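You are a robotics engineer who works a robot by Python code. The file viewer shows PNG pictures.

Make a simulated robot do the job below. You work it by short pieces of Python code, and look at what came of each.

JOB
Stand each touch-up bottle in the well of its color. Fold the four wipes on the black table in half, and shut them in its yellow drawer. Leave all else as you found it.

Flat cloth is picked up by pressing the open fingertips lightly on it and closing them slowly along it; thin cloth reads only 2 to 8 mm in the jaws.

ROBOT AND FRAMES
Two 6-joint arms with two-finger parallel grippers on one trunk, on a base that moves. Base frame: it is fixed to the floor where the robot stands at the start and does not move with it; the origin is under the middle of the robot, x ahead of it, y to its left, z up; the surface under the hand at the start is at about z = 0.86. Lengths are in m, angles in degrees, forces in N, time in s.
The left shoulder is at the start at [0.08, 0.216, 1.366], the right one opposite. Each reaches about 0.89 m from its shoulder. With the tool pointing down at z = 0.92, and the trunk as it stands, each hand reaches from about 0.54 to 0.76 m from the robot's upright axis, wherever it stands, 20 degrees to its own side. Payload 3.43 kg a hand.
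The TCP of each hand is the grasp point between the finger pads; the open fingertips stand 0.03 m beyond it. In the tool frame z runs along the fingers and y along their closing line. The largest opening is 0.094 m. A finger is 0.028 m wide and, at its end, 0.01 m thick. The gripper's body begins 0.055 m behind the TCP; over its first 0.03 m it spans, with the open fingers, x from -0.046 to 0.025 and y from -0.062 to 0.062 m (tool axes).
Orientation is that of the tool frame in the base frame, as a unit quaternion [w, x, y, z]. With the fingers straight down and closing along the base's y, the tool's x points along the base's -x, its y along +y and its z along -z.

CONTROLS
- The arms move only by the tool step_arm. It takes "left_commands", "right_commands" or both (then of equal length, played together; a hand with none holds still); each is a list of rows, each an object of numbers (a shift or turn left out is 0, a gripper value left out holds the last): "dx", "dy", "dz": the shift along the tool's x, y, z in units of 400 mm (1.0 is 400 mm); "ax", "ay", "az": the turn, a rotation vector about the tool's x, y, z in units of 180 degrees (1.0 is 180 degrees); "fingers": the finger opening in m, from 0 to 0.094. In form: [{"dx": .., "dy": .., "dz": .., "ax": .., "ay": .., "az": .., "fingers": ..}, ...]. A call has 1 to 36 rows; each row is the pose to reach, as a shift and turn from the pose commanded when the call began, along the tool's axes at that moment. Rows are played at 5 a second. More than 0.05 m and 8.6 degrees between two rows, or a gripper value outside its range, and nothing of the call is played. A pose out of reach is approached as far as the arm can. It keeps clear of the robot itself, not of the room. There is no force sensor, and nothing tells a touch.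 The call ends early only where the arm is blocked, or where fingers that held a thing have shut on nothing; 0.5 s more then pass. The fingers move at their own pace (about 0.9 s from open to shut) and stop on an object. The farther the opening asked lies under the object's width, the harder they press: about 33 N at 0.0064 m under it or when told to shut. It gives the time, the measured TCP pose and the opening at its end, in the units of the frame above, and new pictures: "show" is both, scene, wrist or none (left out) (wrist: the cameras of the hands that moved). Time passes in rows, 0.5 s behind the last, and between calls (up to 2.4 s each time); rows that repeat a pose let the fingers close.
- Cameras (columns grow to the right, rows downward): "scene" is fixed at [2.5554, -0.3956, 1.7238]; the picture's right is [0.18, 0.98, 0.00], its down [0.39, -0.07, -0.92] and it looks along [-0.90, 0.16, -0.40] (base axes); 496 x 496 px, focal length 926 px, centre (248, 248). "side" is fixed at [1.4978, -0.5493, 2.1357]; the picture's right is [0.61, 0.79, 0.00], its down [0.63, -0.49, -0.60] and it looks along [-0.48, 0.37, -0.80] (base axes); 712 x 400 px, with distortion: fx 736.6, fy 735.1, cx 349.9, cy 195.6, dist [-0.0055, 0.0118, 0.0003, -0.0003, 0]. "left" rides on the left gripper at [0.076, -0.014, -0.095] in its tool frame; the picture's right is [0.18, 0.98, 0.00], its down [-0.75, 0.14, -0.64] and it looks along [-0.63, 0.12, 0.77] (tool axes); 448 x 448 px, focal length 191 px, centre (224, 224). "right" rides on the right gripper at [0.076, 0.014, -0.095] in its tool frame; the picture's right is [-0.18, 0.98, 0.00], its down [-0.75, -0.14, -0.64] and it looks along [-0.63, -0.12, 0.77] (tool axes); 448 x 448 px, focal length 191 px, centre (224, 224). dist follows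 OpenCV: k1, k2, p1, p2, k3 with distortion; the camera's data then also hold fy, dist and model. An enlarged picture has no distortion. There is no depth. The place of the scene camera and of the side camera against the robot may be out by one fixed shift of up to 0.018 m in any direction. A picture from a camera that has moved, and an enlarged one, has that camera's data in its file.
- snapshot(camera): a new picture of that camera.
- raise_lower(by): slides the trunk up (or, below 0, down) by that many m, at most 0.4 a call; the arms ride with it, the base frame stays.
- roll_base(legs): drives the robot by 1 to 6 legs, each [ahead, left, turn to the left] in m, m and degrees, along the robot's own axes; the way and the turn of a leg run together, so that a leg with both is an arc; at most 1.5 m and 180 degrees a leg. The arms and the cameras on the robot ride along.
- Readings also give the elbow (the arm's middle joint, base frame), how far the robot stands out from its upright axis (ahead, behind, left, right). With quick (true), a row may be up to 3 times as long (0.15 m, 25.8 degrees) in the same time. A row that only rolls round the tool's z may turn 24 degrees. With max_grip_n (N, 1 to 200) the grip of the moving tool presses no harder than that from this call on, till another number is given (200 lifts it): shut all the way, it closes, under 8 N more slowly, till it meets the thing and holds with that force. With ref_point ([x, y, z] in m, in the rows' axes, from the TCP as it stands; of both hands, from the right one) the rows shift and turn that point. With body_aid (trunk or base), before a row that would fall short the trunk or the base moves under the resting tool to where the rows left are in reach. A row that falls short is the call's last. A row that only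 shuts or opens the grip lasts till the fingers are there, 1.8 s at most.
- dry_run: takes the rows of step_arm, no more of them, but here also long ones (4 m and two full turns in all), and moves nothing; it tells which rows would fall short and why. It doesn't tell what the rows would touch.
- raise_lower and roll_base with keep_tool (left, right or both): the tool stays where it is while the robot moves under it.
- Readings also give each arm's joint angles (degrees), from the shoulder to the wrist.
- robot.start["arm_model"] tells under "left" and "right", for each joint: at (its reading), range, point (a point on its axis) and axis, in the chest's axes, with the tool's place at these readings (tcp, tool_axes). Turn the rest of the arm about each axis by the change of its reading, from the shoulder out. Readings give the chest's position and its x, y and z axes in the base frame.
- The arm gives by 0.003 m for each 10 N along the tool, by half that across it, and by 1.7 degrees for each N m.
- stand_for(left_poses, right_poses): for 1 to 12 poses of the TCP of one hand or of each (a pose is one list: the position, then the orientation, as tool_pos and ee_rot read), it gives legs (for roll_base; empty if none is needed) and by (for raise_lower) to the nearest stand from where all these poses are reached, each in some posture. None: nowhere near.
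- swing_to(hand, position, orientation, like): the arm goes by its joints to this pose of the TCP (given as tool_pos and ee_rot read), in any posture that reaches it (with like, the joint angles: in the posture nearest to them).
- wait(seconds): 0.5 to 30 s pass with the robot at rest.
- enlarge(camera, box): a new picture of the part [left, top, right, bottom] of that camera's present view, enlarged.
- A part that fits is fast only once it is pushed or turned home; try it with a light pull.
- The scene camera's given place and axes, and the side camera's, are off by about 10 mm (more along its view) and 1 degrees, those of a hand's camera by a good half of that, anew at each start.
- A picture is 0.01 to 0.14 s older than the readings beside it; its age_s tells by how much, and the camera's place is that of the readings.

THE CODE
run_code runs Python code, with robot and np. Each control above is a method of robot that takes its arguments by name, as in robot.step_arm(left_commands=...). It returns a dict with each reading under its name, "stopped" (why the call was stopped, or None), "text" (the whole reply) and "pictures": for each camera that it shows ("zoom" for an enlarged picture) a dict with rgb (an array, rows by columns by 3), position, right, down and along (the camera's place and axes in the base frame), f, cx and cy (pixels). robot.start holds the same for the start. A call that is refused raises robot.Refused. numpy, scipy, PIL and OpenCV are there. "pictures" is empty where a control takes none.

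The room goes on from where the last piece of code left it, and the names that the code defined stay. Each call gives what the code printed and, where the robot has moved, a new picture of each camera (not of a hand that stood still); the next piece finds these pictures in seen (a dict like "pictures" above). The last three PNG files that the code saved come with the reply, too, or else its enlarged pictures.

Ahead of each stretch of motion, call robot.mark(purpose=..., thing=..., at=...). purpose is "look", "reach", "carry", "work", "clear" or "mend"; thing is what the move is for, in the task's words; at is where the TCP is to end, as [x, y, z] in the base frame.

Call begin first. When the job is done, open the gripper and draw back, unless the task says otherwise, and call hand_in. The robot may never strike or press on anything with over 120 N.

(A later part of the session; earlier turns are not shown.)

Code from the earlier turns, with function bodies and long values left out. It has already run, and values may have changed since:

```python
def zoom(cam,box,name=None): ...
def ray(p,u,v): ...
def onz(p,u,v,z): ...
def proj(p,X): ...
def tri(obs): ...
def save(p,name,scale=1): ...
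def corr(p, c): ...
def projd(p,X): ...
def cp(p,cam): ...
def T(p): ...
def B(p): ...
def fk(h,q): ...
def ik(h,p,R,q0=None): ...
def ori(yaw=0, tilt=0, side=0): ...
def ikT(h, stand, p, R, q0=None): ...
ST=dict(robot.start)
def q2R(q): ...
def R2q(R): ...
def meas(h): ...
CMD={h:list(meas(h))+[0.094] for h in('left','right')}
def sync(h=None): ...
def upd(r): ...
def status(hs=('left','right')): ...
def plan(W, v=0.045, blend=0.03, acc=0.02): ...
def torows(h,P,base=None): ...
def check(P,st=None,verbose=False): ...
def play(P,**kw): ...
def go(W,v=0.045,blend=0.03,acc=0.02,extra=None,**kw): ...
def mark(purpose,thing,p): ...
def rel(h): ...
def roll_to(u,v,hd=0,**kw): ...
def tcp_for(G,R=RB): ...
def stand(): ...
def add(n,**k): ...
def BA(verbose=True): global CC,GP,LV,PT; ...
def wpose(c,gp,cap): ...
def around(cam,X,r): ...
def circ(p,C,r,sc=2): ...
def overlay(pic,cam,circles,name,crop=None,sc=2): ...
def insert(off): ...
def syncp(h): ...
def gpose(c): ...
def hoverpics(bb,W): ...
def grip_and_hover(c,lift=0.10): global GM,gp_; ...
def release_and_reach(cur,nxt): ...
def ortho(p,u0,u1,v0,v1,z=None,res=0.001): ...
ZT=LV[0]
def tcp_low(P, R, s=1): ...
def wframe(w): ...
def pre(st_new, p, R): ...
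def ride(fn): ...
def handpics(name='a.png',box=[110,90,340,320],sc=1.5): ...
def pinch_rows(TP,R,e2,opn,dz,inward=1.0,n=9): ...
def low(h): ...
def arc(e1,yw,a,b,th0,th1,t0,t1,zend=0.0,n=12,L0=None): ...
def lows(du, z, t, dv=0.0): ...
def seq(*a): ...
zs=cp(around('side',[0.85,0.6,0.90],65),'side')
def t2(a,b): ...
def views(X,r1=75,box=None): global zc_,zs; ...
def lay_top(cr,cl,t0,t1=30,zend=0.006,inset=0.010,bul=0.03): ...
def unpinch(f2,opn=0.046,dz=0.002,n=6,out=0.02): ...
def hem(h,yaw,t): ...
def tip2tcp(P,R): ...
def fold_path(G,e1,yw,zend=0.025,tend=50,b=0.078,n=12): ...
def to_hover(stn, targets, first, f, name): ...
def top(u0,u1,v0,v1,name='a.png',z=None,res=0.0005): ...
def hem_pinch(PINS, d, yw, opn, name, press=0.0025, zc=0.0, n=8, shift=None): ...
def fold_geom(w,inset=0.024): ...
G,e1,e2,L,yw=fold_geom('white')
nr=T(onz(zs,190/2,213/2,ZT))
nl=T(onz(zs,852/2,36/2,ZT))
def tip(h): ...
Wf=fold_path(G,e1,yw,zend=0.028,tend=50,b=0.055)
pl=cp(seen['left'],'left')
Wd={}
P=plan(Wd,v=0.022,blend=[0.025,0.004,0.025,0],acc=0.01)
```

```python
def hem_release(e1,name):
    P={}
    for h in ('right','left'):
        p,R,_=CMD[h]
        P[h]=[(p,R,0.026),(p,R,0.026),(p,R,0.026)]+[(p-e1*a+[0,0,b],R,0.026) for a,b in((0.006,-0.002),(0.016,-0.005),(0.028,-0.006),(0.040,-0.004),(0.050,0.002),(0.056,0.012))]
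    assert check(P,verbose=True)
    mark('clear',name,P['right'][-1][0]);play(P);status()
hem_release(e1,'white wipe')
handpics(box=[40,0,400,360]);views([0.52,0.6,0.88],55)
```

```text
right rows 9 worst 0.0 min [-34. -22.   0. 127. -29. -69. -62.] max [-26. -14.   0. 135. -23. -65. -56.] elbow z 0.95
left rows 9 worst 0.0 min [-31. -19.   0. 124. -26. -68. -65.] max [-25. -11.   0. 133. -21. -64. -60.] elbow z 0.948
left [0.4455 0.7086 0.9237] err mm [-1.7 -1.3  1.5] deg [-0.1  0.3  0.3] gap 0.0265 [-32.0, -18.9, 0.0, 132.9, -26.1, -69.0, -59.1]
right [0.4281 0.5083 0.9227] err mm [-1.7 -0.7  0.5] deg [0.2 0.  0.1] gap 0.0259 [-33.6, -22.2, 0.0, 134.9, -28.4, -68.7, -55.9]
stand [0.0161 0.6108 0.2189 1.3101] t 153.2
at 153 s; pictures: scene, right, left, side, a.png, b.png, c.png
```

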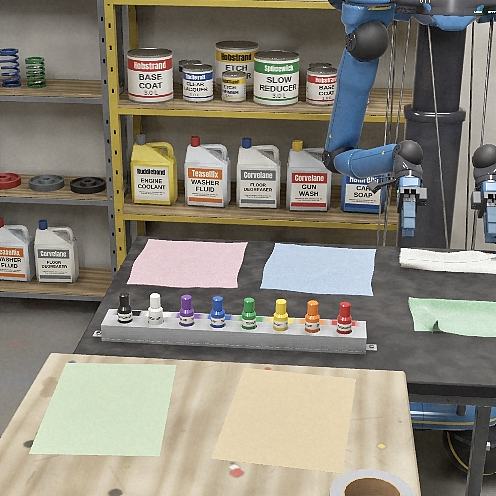

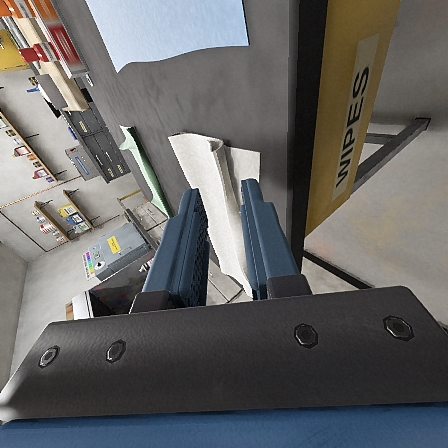

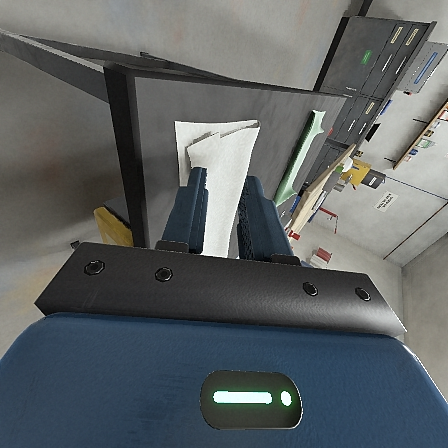

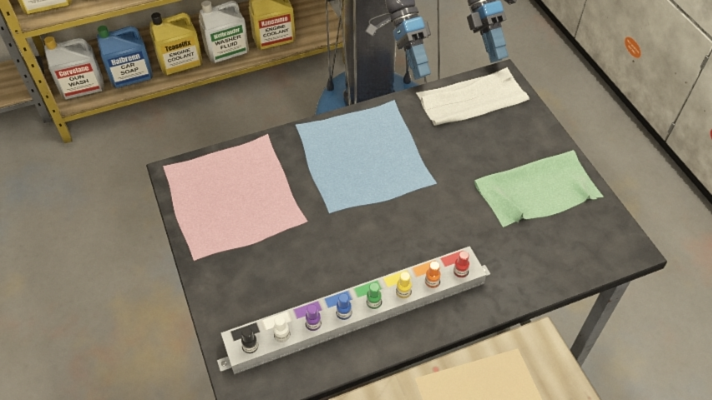

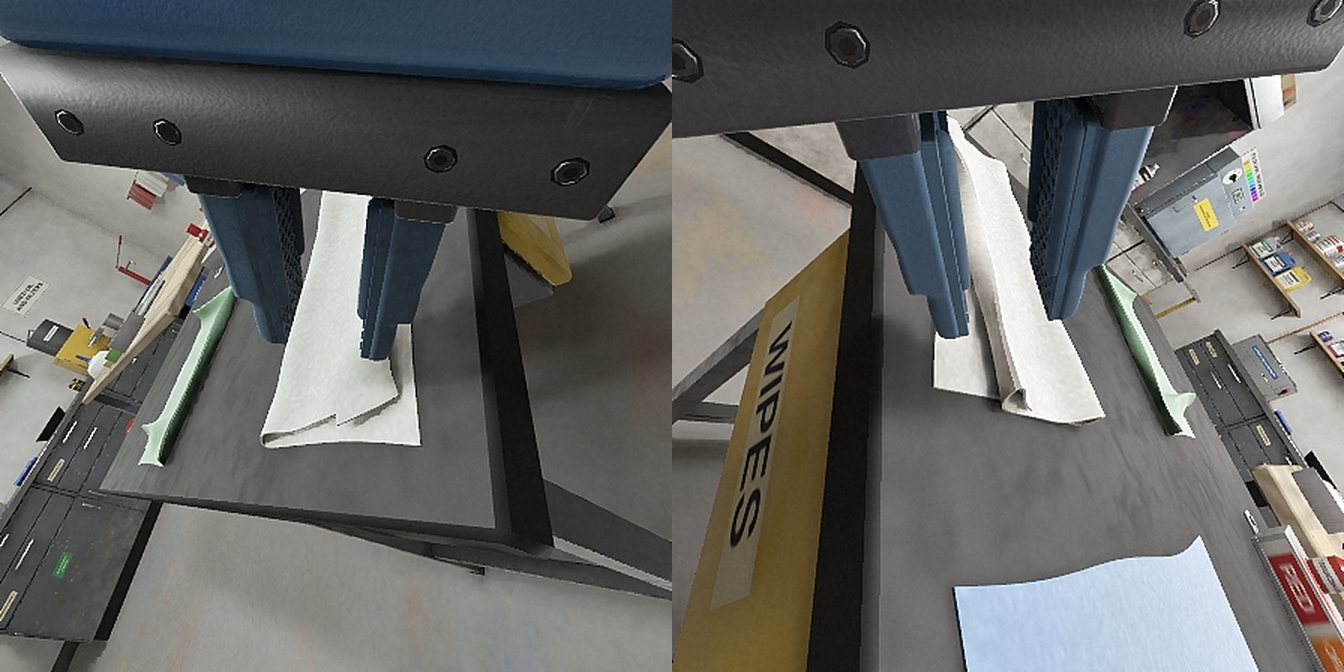

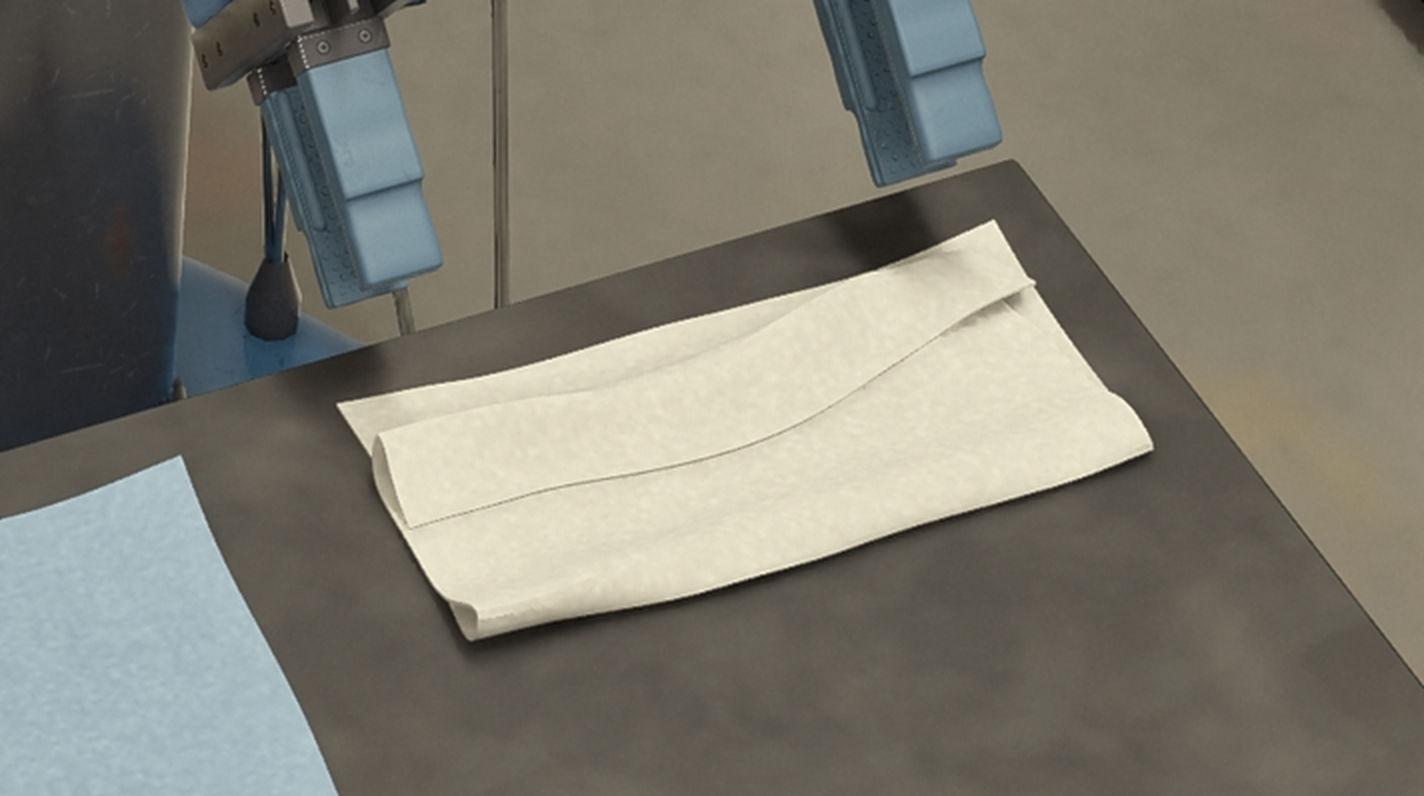

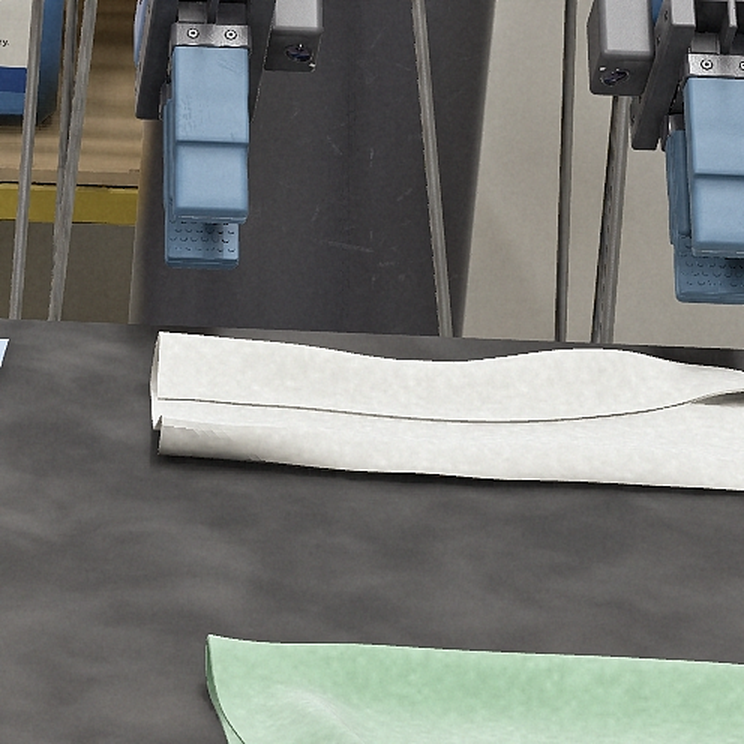

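```python
for h in G: syncp(h)
Wd={}
for h,v_ in(('right',0.533),('left',0.685)):
    pts=[(0.50,0.05,40),(0.556,0.035,28),(0.552,0.0085,28),(0.50,0.0085,30),(0.435,0.0085,34),(0.425,0.035,38)]
    Wd[h]=[(tip2tcp([u,v_,ZT+z],hem(h,yw,t)),hem(h,yw,t),0.0) for u,z,t in pts]
P=plan(Wd,v=[0.035,0.035,0.02,0.014,0.014,0.02],blend=[0.02,0.012,0.006,0.01,0.008,0],acc=0.012);assert check(P,verbose=True)
mark('mend','white wipe',Wd['right'][-1][0]);play(P);status()
handpics(box=[40,0,400,360]);views([0.52,0.6,0.88],55)
```

```text
right rows 17 worst 0.0 min [-37. -20.   0. 114. -27. -96. -71.] max [-22.   7.   0. 136. -10. -71. -58.] elbow z 0.946
left rows 17 worst 0.0 min [-37. -17.   0. 114. -24. -96. -72.] max [-22.   8.   0. 136. -10. -71. -59.] elbow z 0.946
left [0.4068 0.6844 0.921 ] err mm [ 0.3 -0.8  0.6] deg [0.1 0.1 0.3] gap 0.0 [-37.6, -14.9, 0.0, 136.0, -21.8, -89.3, -59.0]
right [0.4065 0.5338 0.9206] err mm [0.  0.6 0.2] deg [ 0.1  0.1 -0.1] gap 0.0 [-37.0, -15.5, 0.0, 136.4, -22.1, -89.3, -58.2]
stand [0.0161 0.6108 0.2189 1.3101] t 156.9
at 157 s; pictures: scene, right, left, side, a.png, b.png, c.png
```

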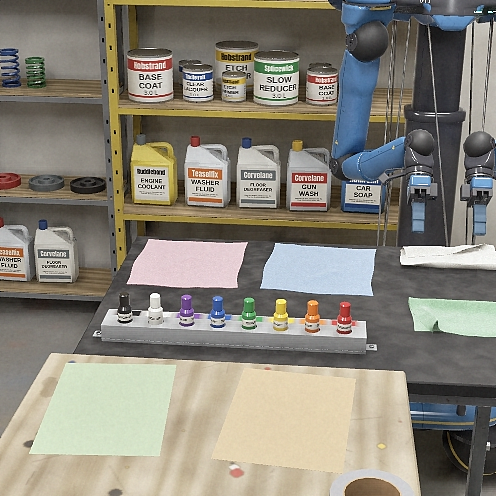

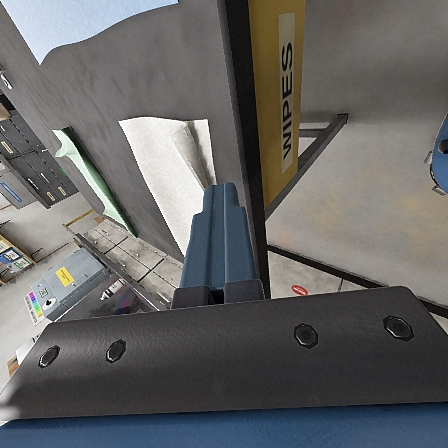

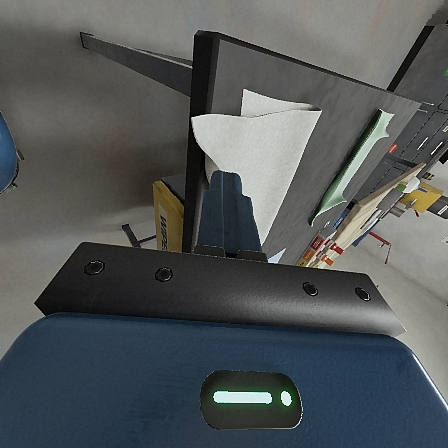

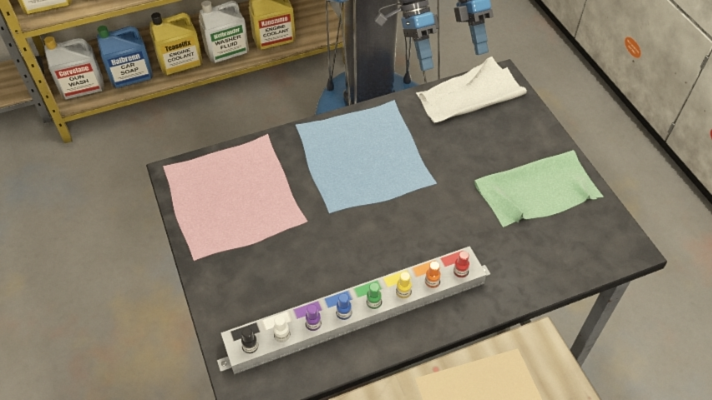

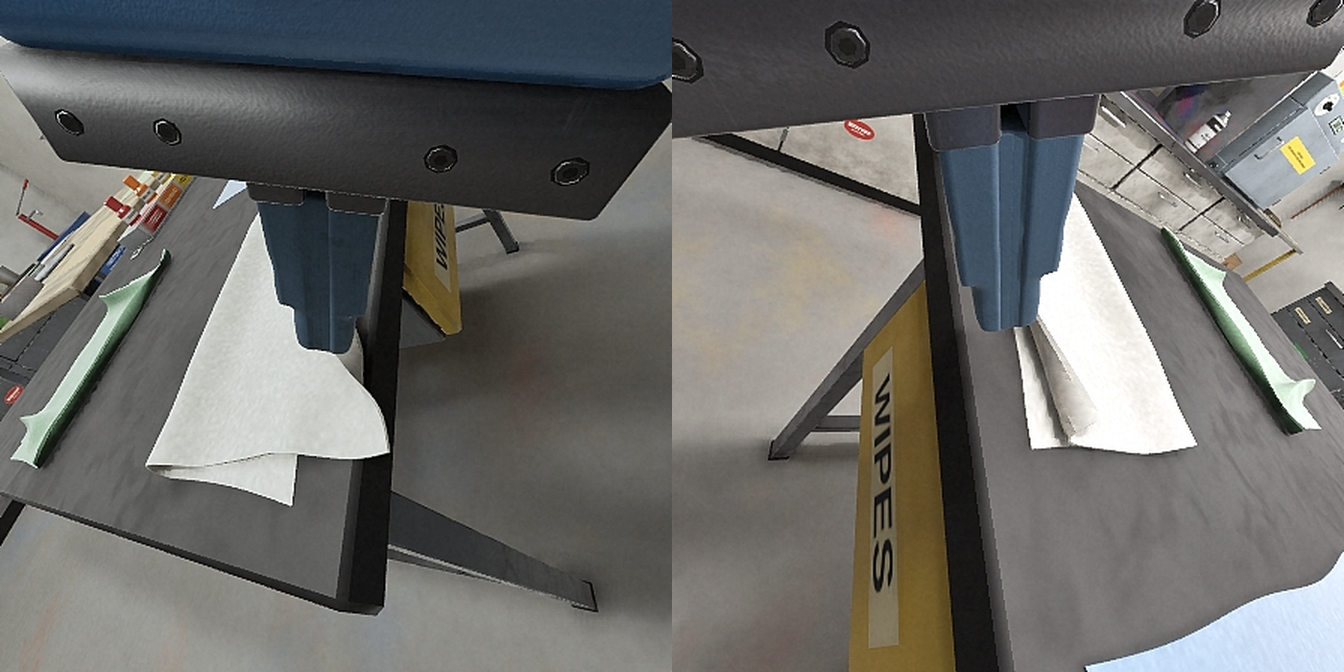

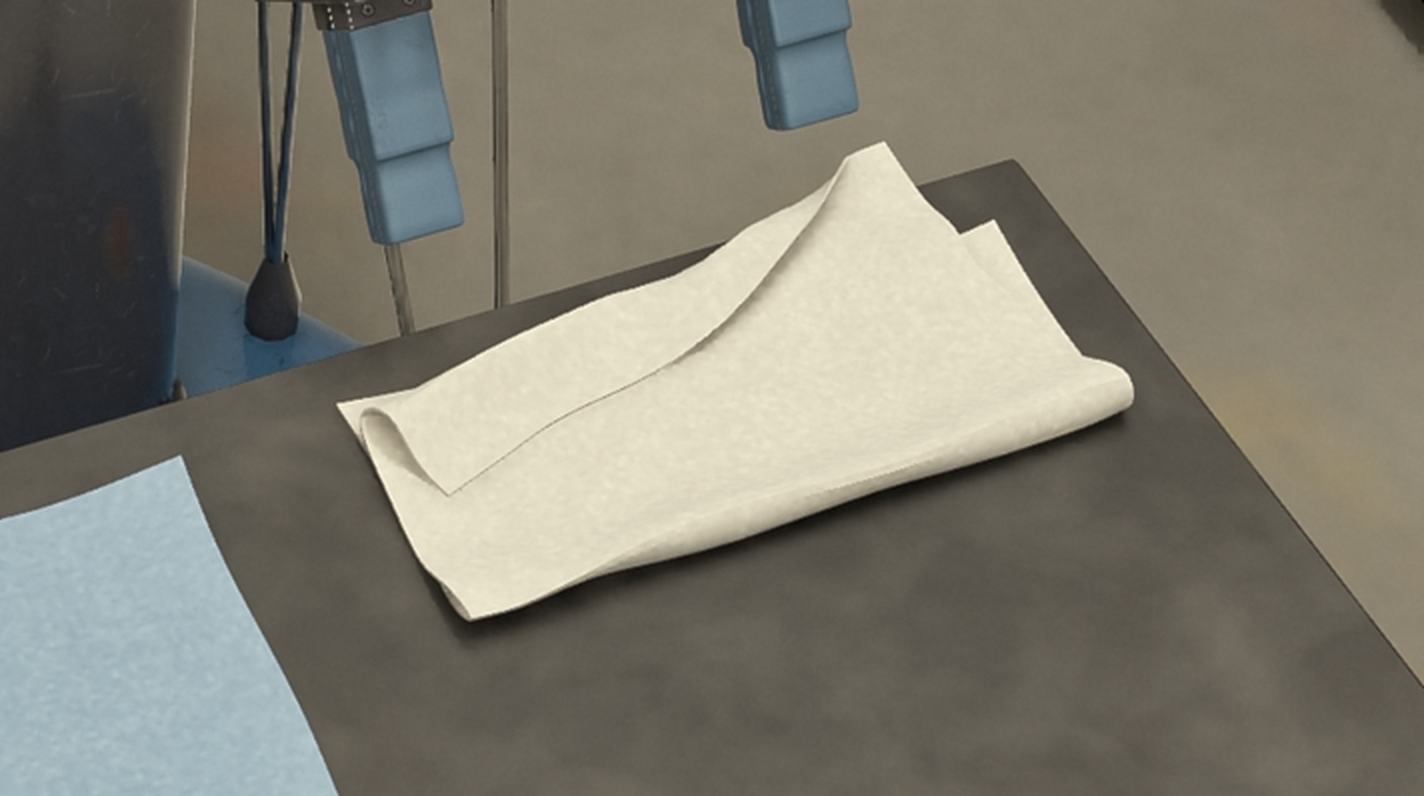

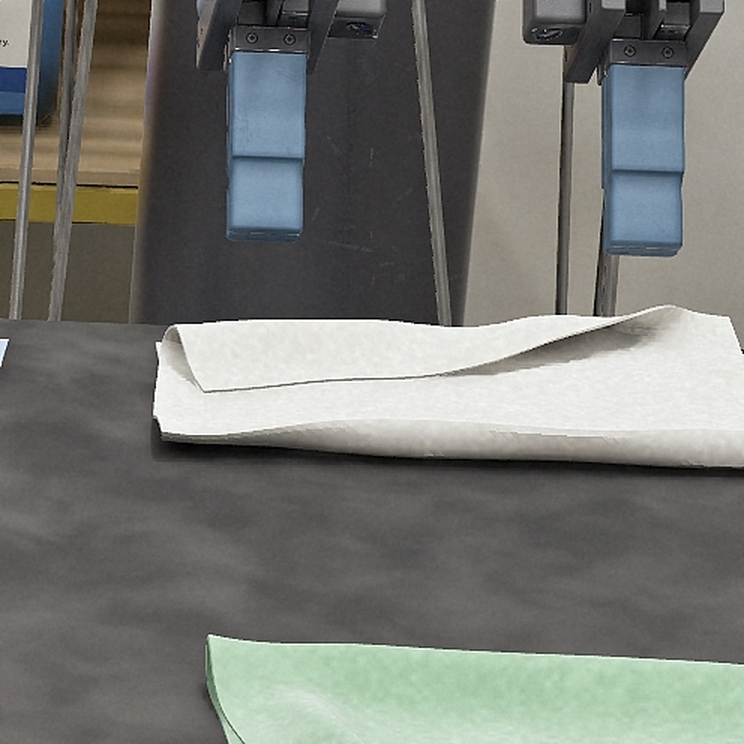

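```python
for n,a,b in [('lip corner r',(449,495),(204,391)),('roll top r',(372,409),(176,325)),('corner l',(884,142),(730,316)),('peak l',(848,158),(668,305)),('crease r',(470,619),(163,439))]: print(n,t2(a,b))
save(zoom('right',[110,90,250,230]),'b.png',2);save(zoom('left',[170,70,330,230]),'c.png',2)
top(0.38,0.64,0.44,0.79,res=0.0003)
print(tip('left'),tip('right'))
```

```text
lip corner r (array([0.5121, 0.5067, 0.003 ]), array([0.0002, 0.0002]))
roll top r (array([0.475 , 0.4961, 0.0144]), array([0.0014, 0.0014]))
corner l (array([0.4141, 0.7239, 0.004 ]), array([0.0003, 0.0003]))
peak l (array([0.4284, 0.6981, 0.015 ]), array([0.0022, 0.0022]))
crease r (array([0.568 , 0.4871, 0.0058]), array([0.0003, 0.0003]))
[0.425  0.685  0.8968] [0.425  0.533  0.8968]
at 157 s; pictures: b.png, c.png, a.png
```

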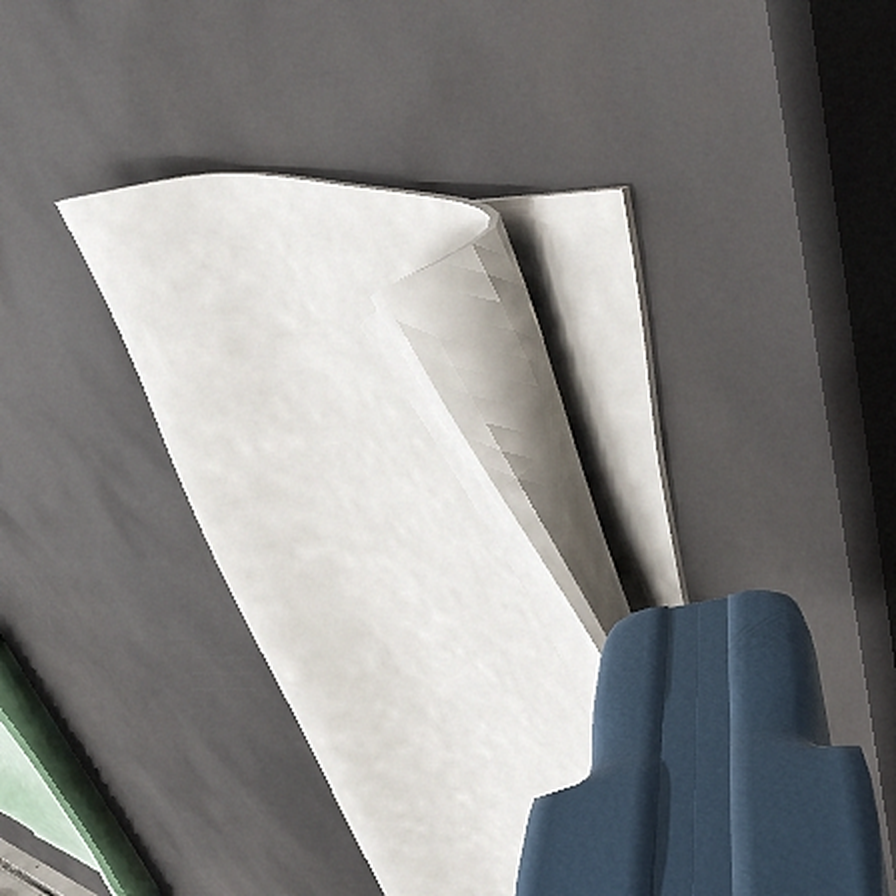

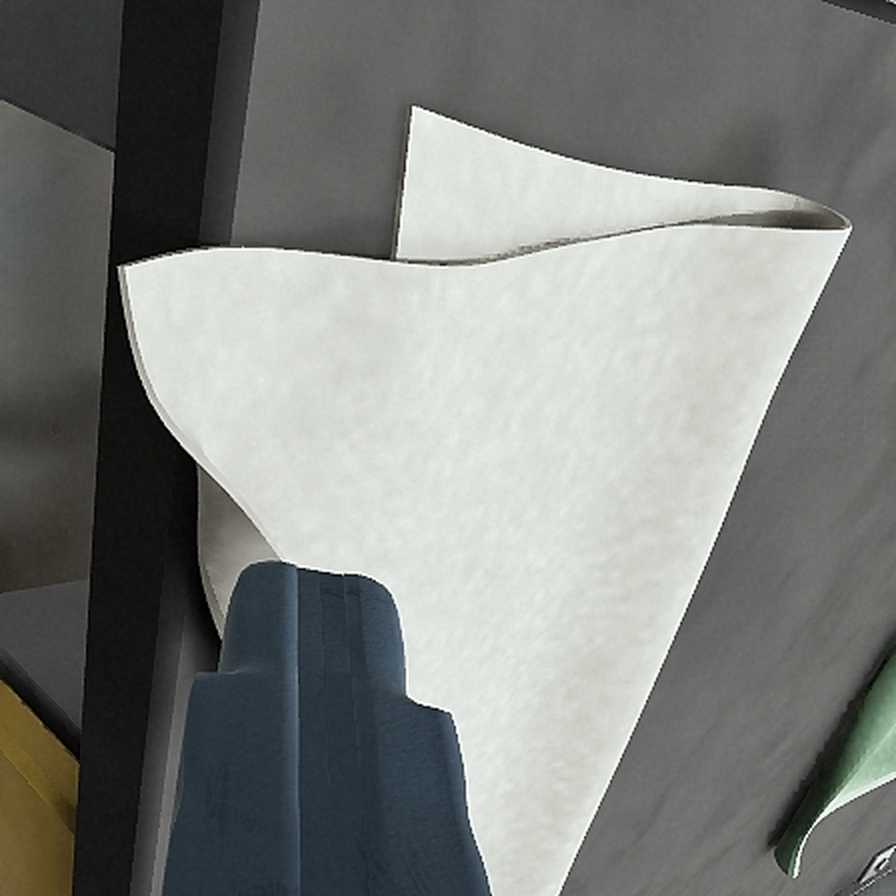

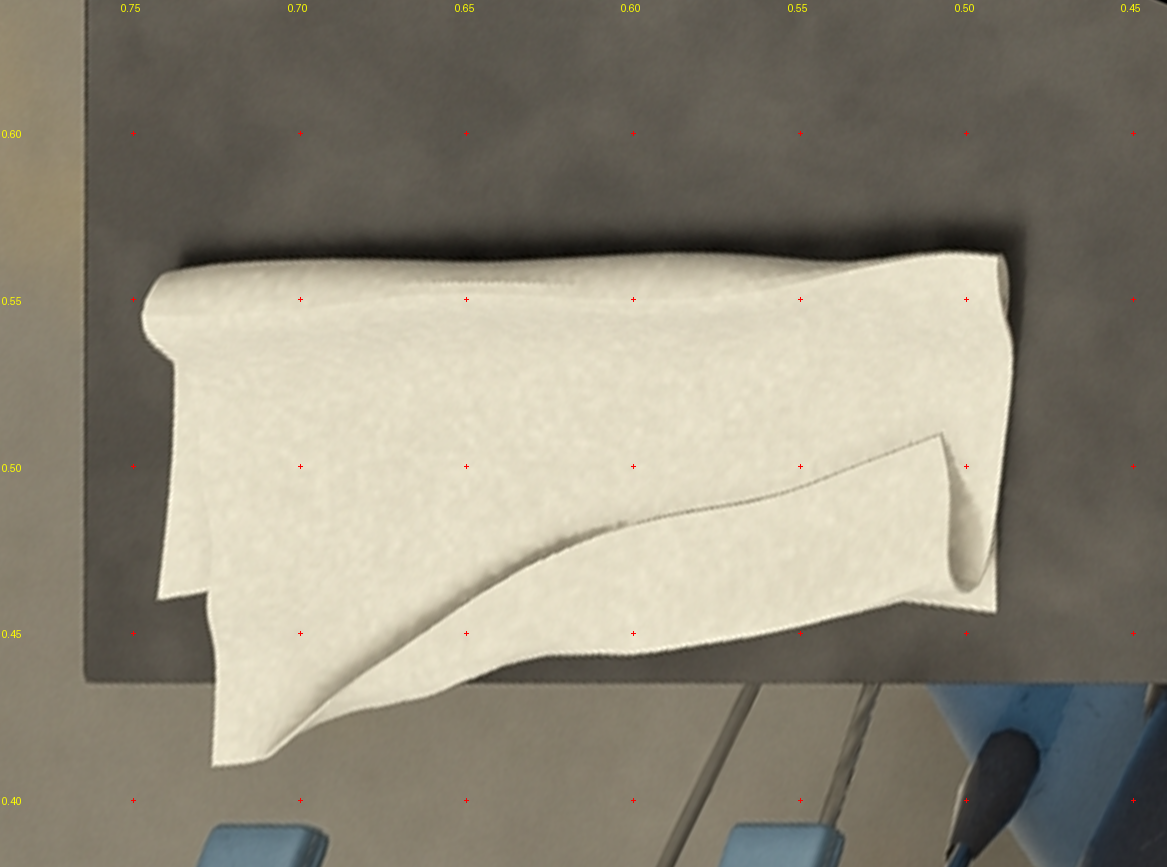

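```python
for h in G: syncp(h)
for t in (8,12,15,18): print(t,ikT('right',stand(),tip2tcp([0.476,0.517,ZT+0.03],hem('right',0,t)),hem('right',0,t),ST['right_joint angles']))
tR=17;RRt=hem('right',0,tR);RLt=hem('left',0,45)
Wd={'right':[(tip2tcp([0.474,0.518,ZT+0.036],hem('right',0,22)),hem('right',0,22),0.036),(tip2tcp([0.474,0.517,ZT+0.026],RRt),RRt,0.036),(tip2tcp([0.476,0.517,ZT+0.0105],RRt),RRt,0.036)],
    'left':[(tip2tcp([0.415,0.711,ZT+0.034],RLt),RLt,0.05),(tip2tcp([0.420,0.711,ZT+0.025],RLt),RLt,0.05),(tip2tcp([0.437,0.711,ZT+0.008],RLt),RLt,0.05)]}
P=plan(Wd,v=[0.016,0.006,0.008],blend=0.003,acc=0.012);assert check(P,verbose=True)
mark('mend','white wipe',Wd['right'][-1][0]);play(P);status()
handpics(box=[110,80,330,300]);views([0.48,0.6,0.88],50)
```

```text
8 (array([ -19.1128,    6.5519,    0.    ,  119.8868,   -3.0503, -115.    ,
        -72.3081]), np.float64(16.191195986317883))
12 (array([ -19.9724,    5.9043,    0.    ,  121.656 ,   -4.6035, -115.    ,
        -72.2455]), np.float64(5.095790689550788))
15 (array([ -20.6587,    4.8969,    0.    ,  123.0868,   -5.7874, -113.8357,
        -72.1134]), np.float64(2.0522138833584498e-13))
18 (array([ -21.3889,    3.0025,    0.    ,  124.6791,   -6.9895, -110.7467,
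        -71.8381]), np.float64(3.327026889726092e-13))
right rows 15 worst 0.0 min [ -35.  -14.    0.  122.  -20. -111.  -72.] max [-21.   3.   0. 136.  -6. -91. -60.] elbow z 0.946
left rows 15 worst 0.0 min [-37. -24.   0. 132. -26. -88. -59.] max [-34. -16.   0. 138. -22. -72. -56.] elbow z 0.952
left [0.4162 0.7111 0.8905] err mm [ 0.4  0.1 -0.5] deg [0.3 0.3 0.6] gap 0.0502 [-33.9, -21.4, 0.0, 132.0, -24.7, -73.1, -56.6]
right [0.4678 0.5171 0.9006] err mm [ 0.5  0.1 -0.3] deg [ 0.2 -0.2  0.1] gap 0.0356 [-21.1, 1.9, 0.0, 122.2, -6.3, -107.8, -71.5]
stand [0.0163 0.6108 0.2189 1.3101] t 160.3
at 160 s; pictures: scene, right, left, side, a.png, b.png, c.png
```

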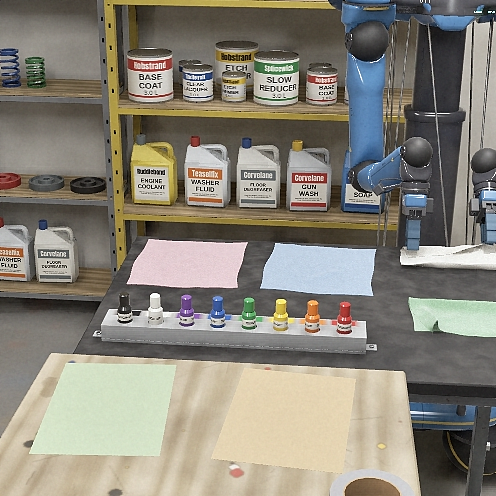

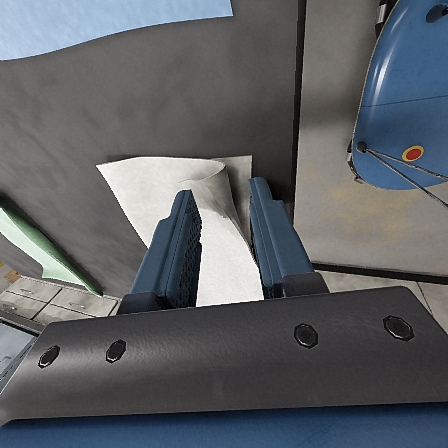

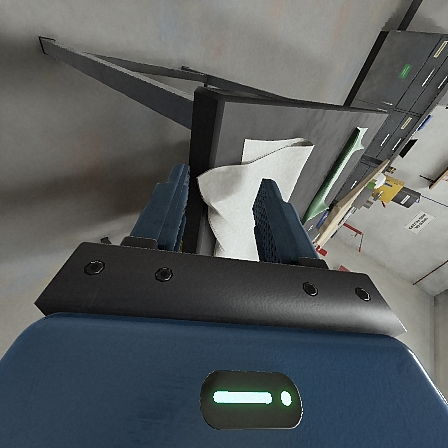

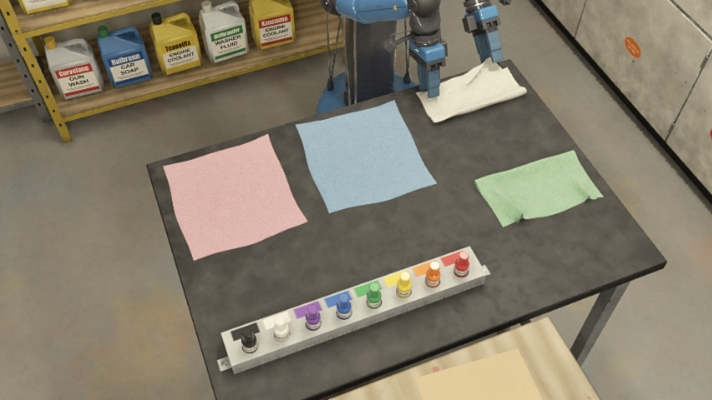

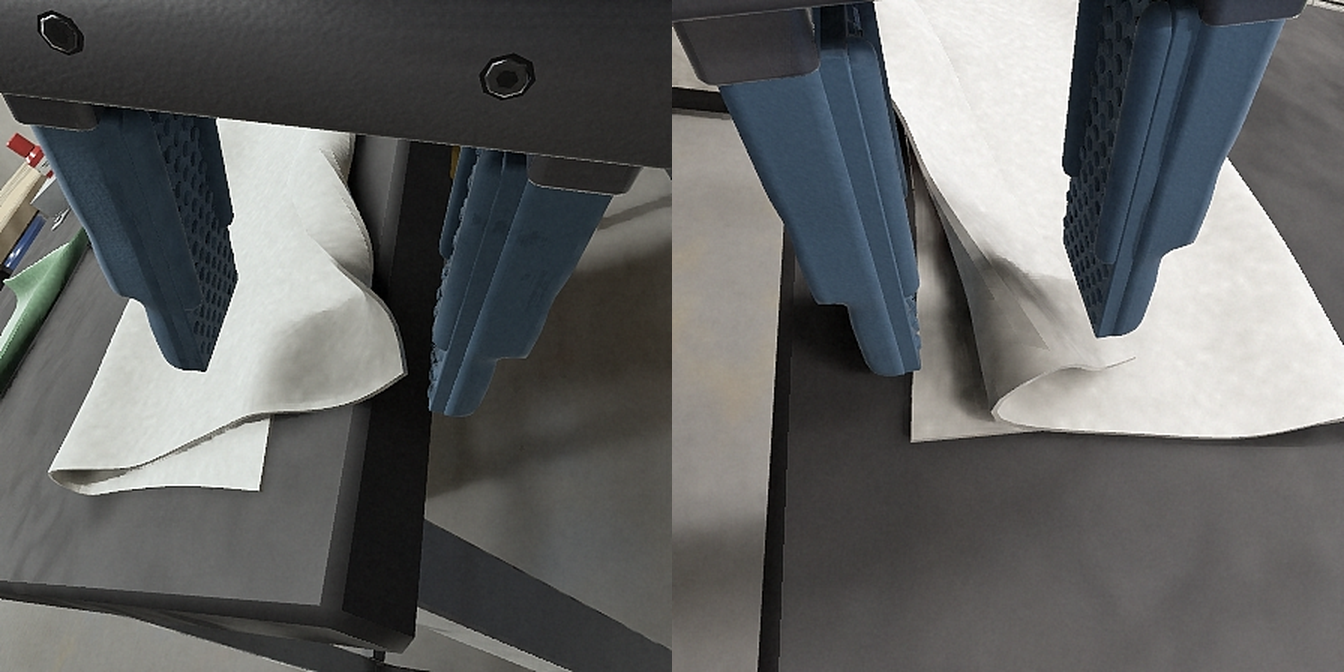

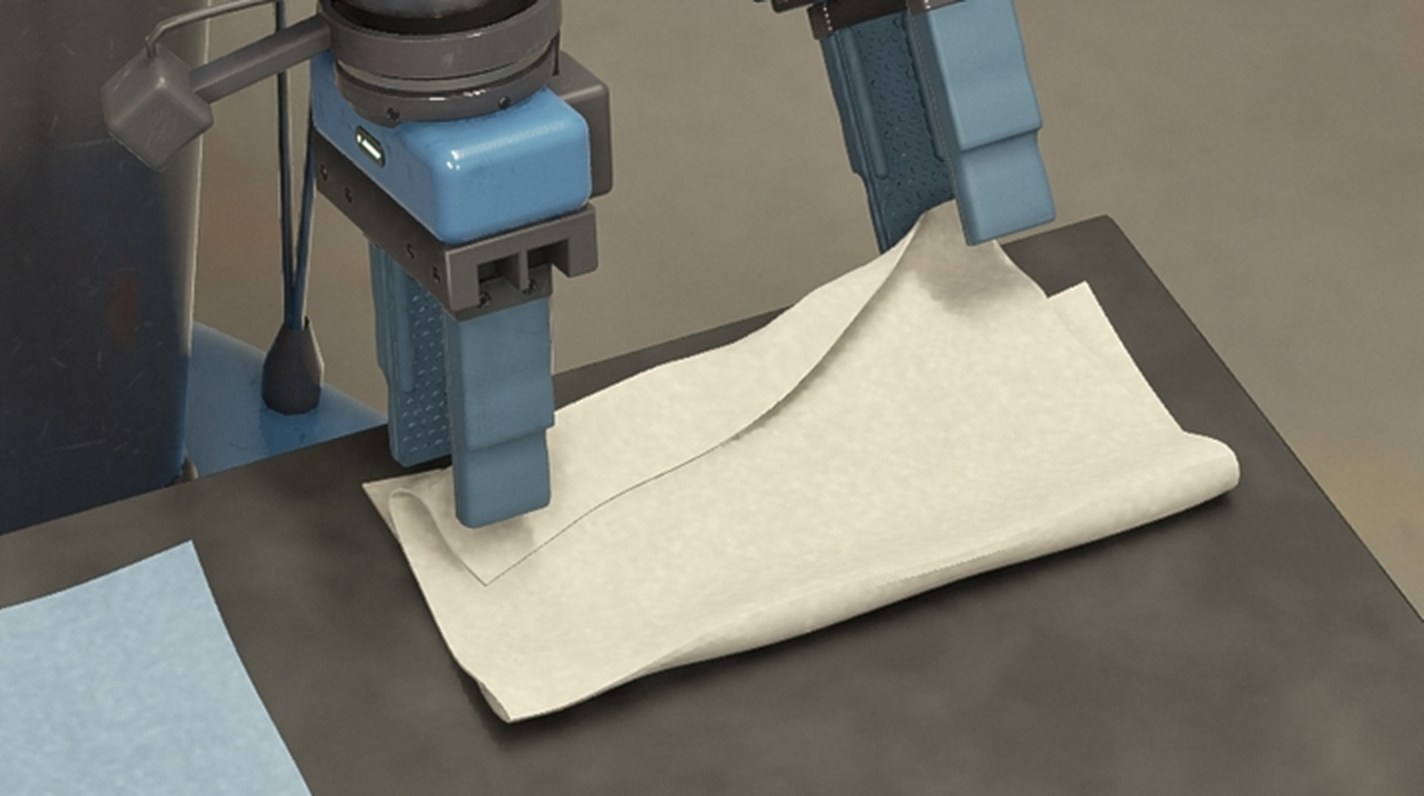

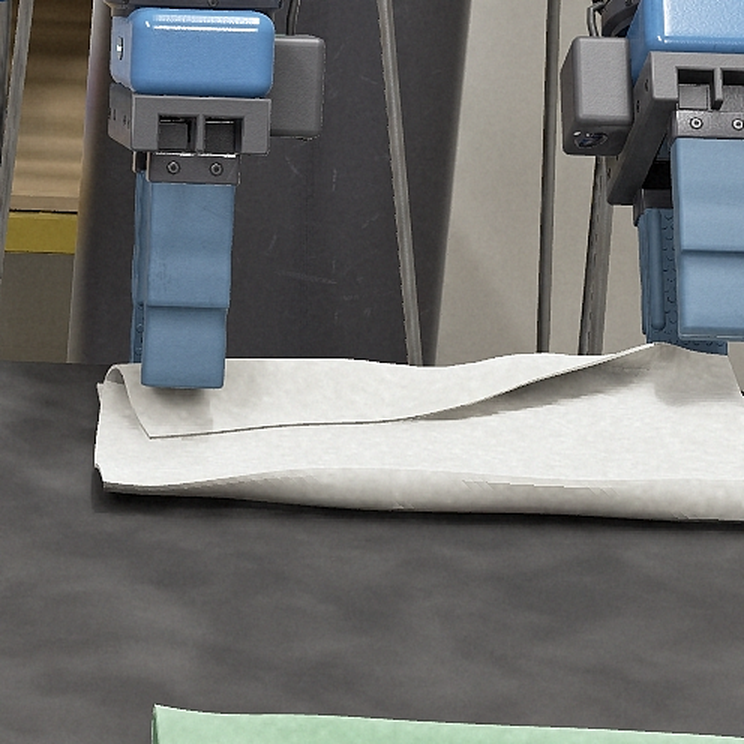

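```python
R11=hem('right',0,11.5);s_=np.sin(np.radians(11.5))
fs=[0.036,0.030,0.024,0.018,0.012,0.0,0.0,0.0];us=[0.477,0.477,0.478,0.479,0.480,0.481,0.481,0.481];gs=[0.036,0.036,0.031,0.025,0.019,0.012,0.005,0.003]
P={'right':[(tip2tcp([u,0.517,ZT+0.0022+(g_/2+0.009)*s_],R11),R11,f) for u,f,g_ in zip(us,fs,gs)],
   'left':[(CMD['left'][0],RLt,f) for f in [0.043,0.036,0.028,0.02,0.012,0,0,0]]}
assert check(P,verbose=True);play(P);status()
handpics(box=[110,80,330,300]);views([0.48,0.6,0.88],50)
```

```text
right rows 8 worst 0.0 min [ -20.    5.    0.  118.   -4. -113.  -72.] max [ -20.    6.    0.  119.   -4. -112.  -72.] elbow z 0.953
left rows 8 worst 0.0 min [-34. -22.   0. 132. -24. -72. -57.] max [-34. -22.   0. 132. -24. -72. -57.] elbow z 0.96
left [0.4162 0.7111 0.8907] err mm [ 0.4  0.1 -0.3] deg [0.3 0.3 0.6] gap 0.0019 [-33.9, -21.4, 0.0, 132.0, -24.7, -73.0, -56.6]
right [0.4751 0.5174 0.896 ] err mm [0.1 0.4 0.6] deg [ 0.2 -0.2  0. ] gap 0.0027 [-19.6, 5.7, 0.0, 117.7, -4.1, -112.2, -72.1]
stand [0.0158 0.6109 0.2189 1.3101] t 162.8
at 163 s; pictures: scene, right, left, side, a.png, b.png, c.png
```

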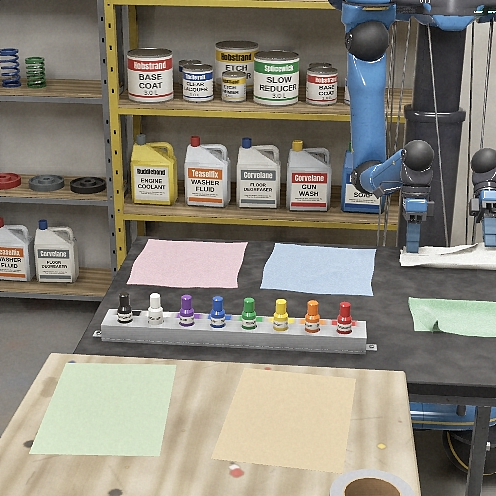

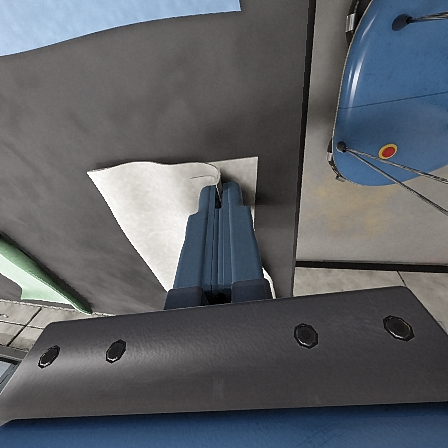

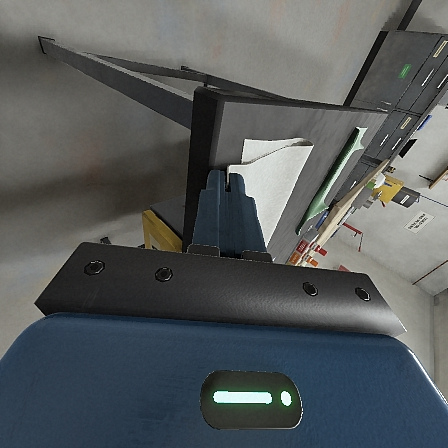

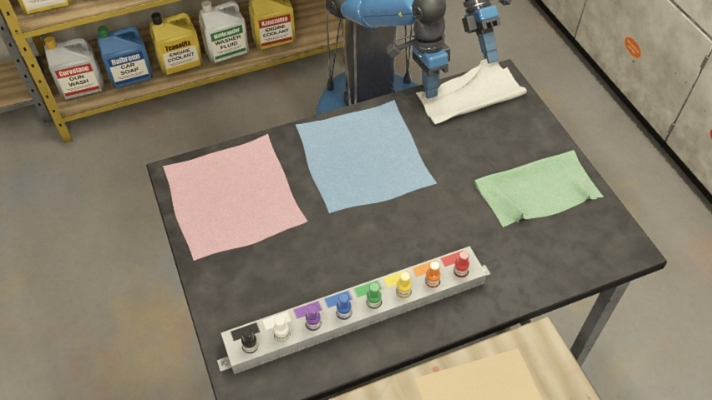

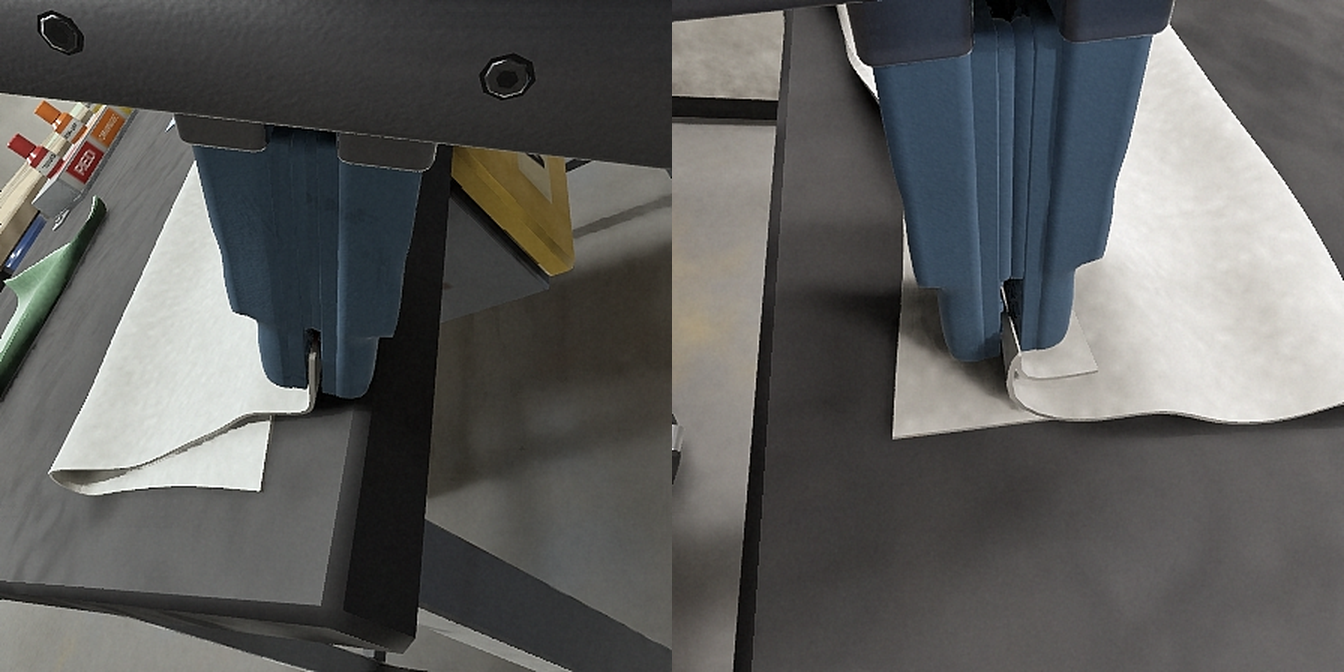

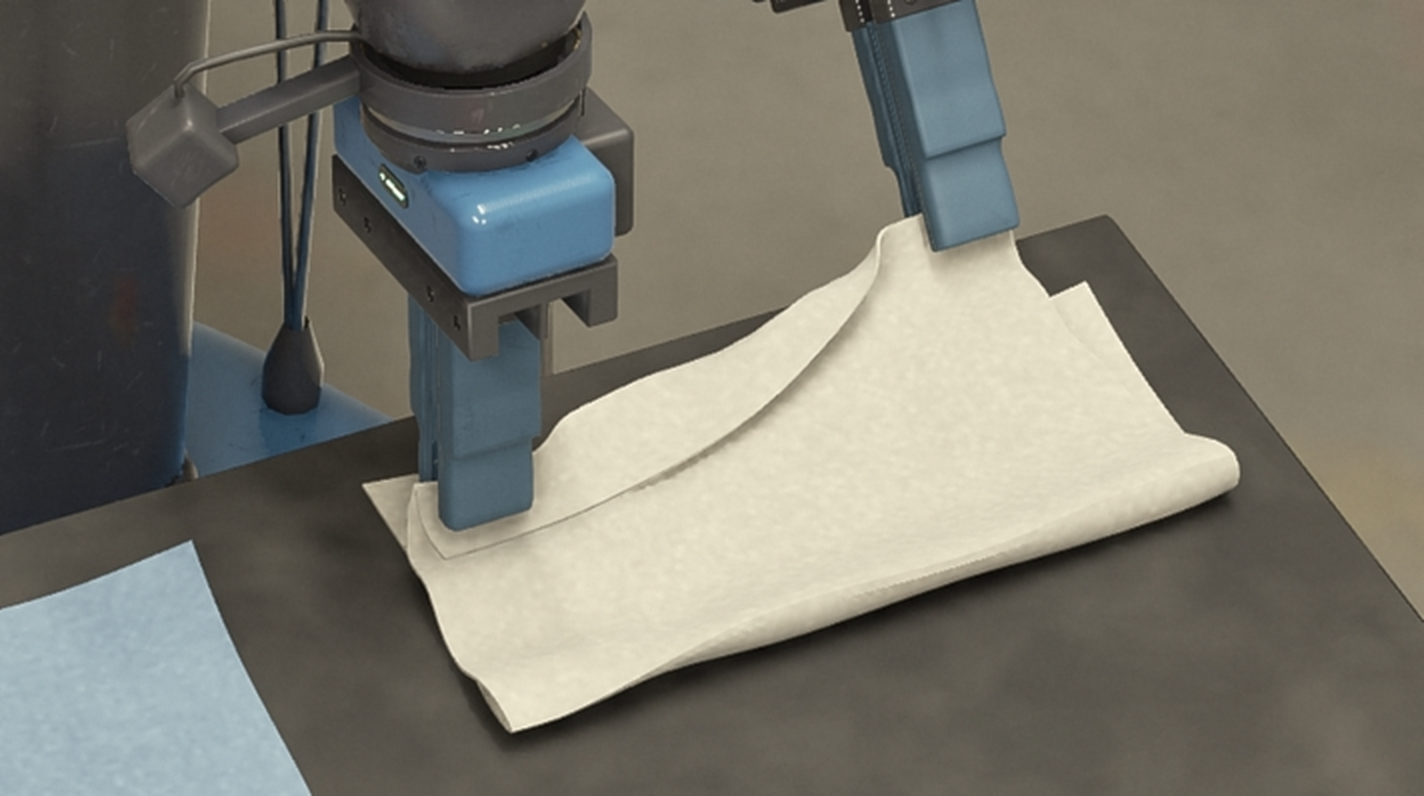

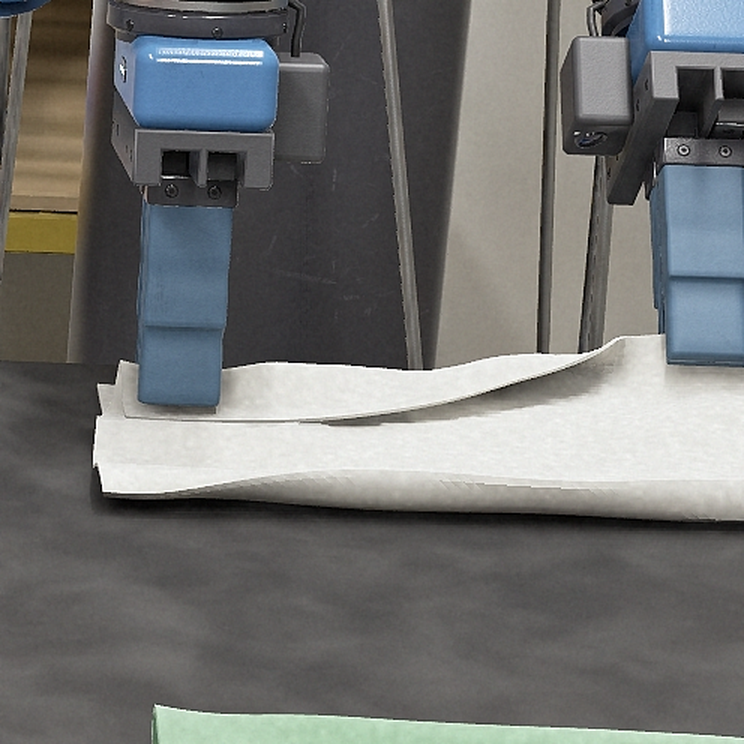

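```python
def hp(u,vr,vl,z,t,dzl=0.0,yaw=0,tl=None,dul=0.0):
    Rr=hem('right',yaw,t);Rl=hem('left',yaw,t if tl is None else tl)
    return {'right':(tip2tcp([u,vr,ZT+z],Rr),Rr,0.0),'left':(tip2tcp([u+dul,vl,ZT+z+dzl],Rl),Rl,0.0)}
Wd=seq(hp(0.53,0.513,0.713,0.08,32,0.02,tl=42,dul=-0.02),hp(0.63,0.507,0.715,0.16,35,0.025),hp(0.665,0.505,0.715,0.245,38,0.025))
P=plan(Wd,v=0.03,blend=0.05,acc=0.01);assert check(P,verbose=True)
mark('work','white wipe',Wd['right'][-1][0]);play(P);status()
views([0.65,0.6,0.97],70);handpics(box=[0,0,448,448])
```

```text
right rows 15 worst 0.0 min [ -20.    6.    0.  113.  -11. -112.  -82.] max [ -14.   36.    0.  126.   -5. -104.  -72.] elbow z 0.953
left rows 15 worst 0.0 min [ -33.  -21.    0.  113.  -23. -115.  -82.] max [-15.  39.   0. 135. -10. -73. -59.] elbow z 0.946
left [0.6476 0.716  1.1543] err mm [ 1.   1.  -1.1] deg [0.3 0.3 0.4] gap 0.0019 [-15.0, 39.5, 0.0, 112.4, -10.5, -114.9, -82.4]
right [0.6471 0.5051 1.1304] err mm [0.6 0.1 0. ] deg [0.1 0.2 0.1] gap 0.0027 [-14.2, 36.1, 0.0, 113.1, -9.3, -111.9, -82.1]
stand [0.0164 0.6108 0.2189 1.3101] t 166.3
at 168 s; pictures: scene, right, left, side, b.png, c.png, a.png
```

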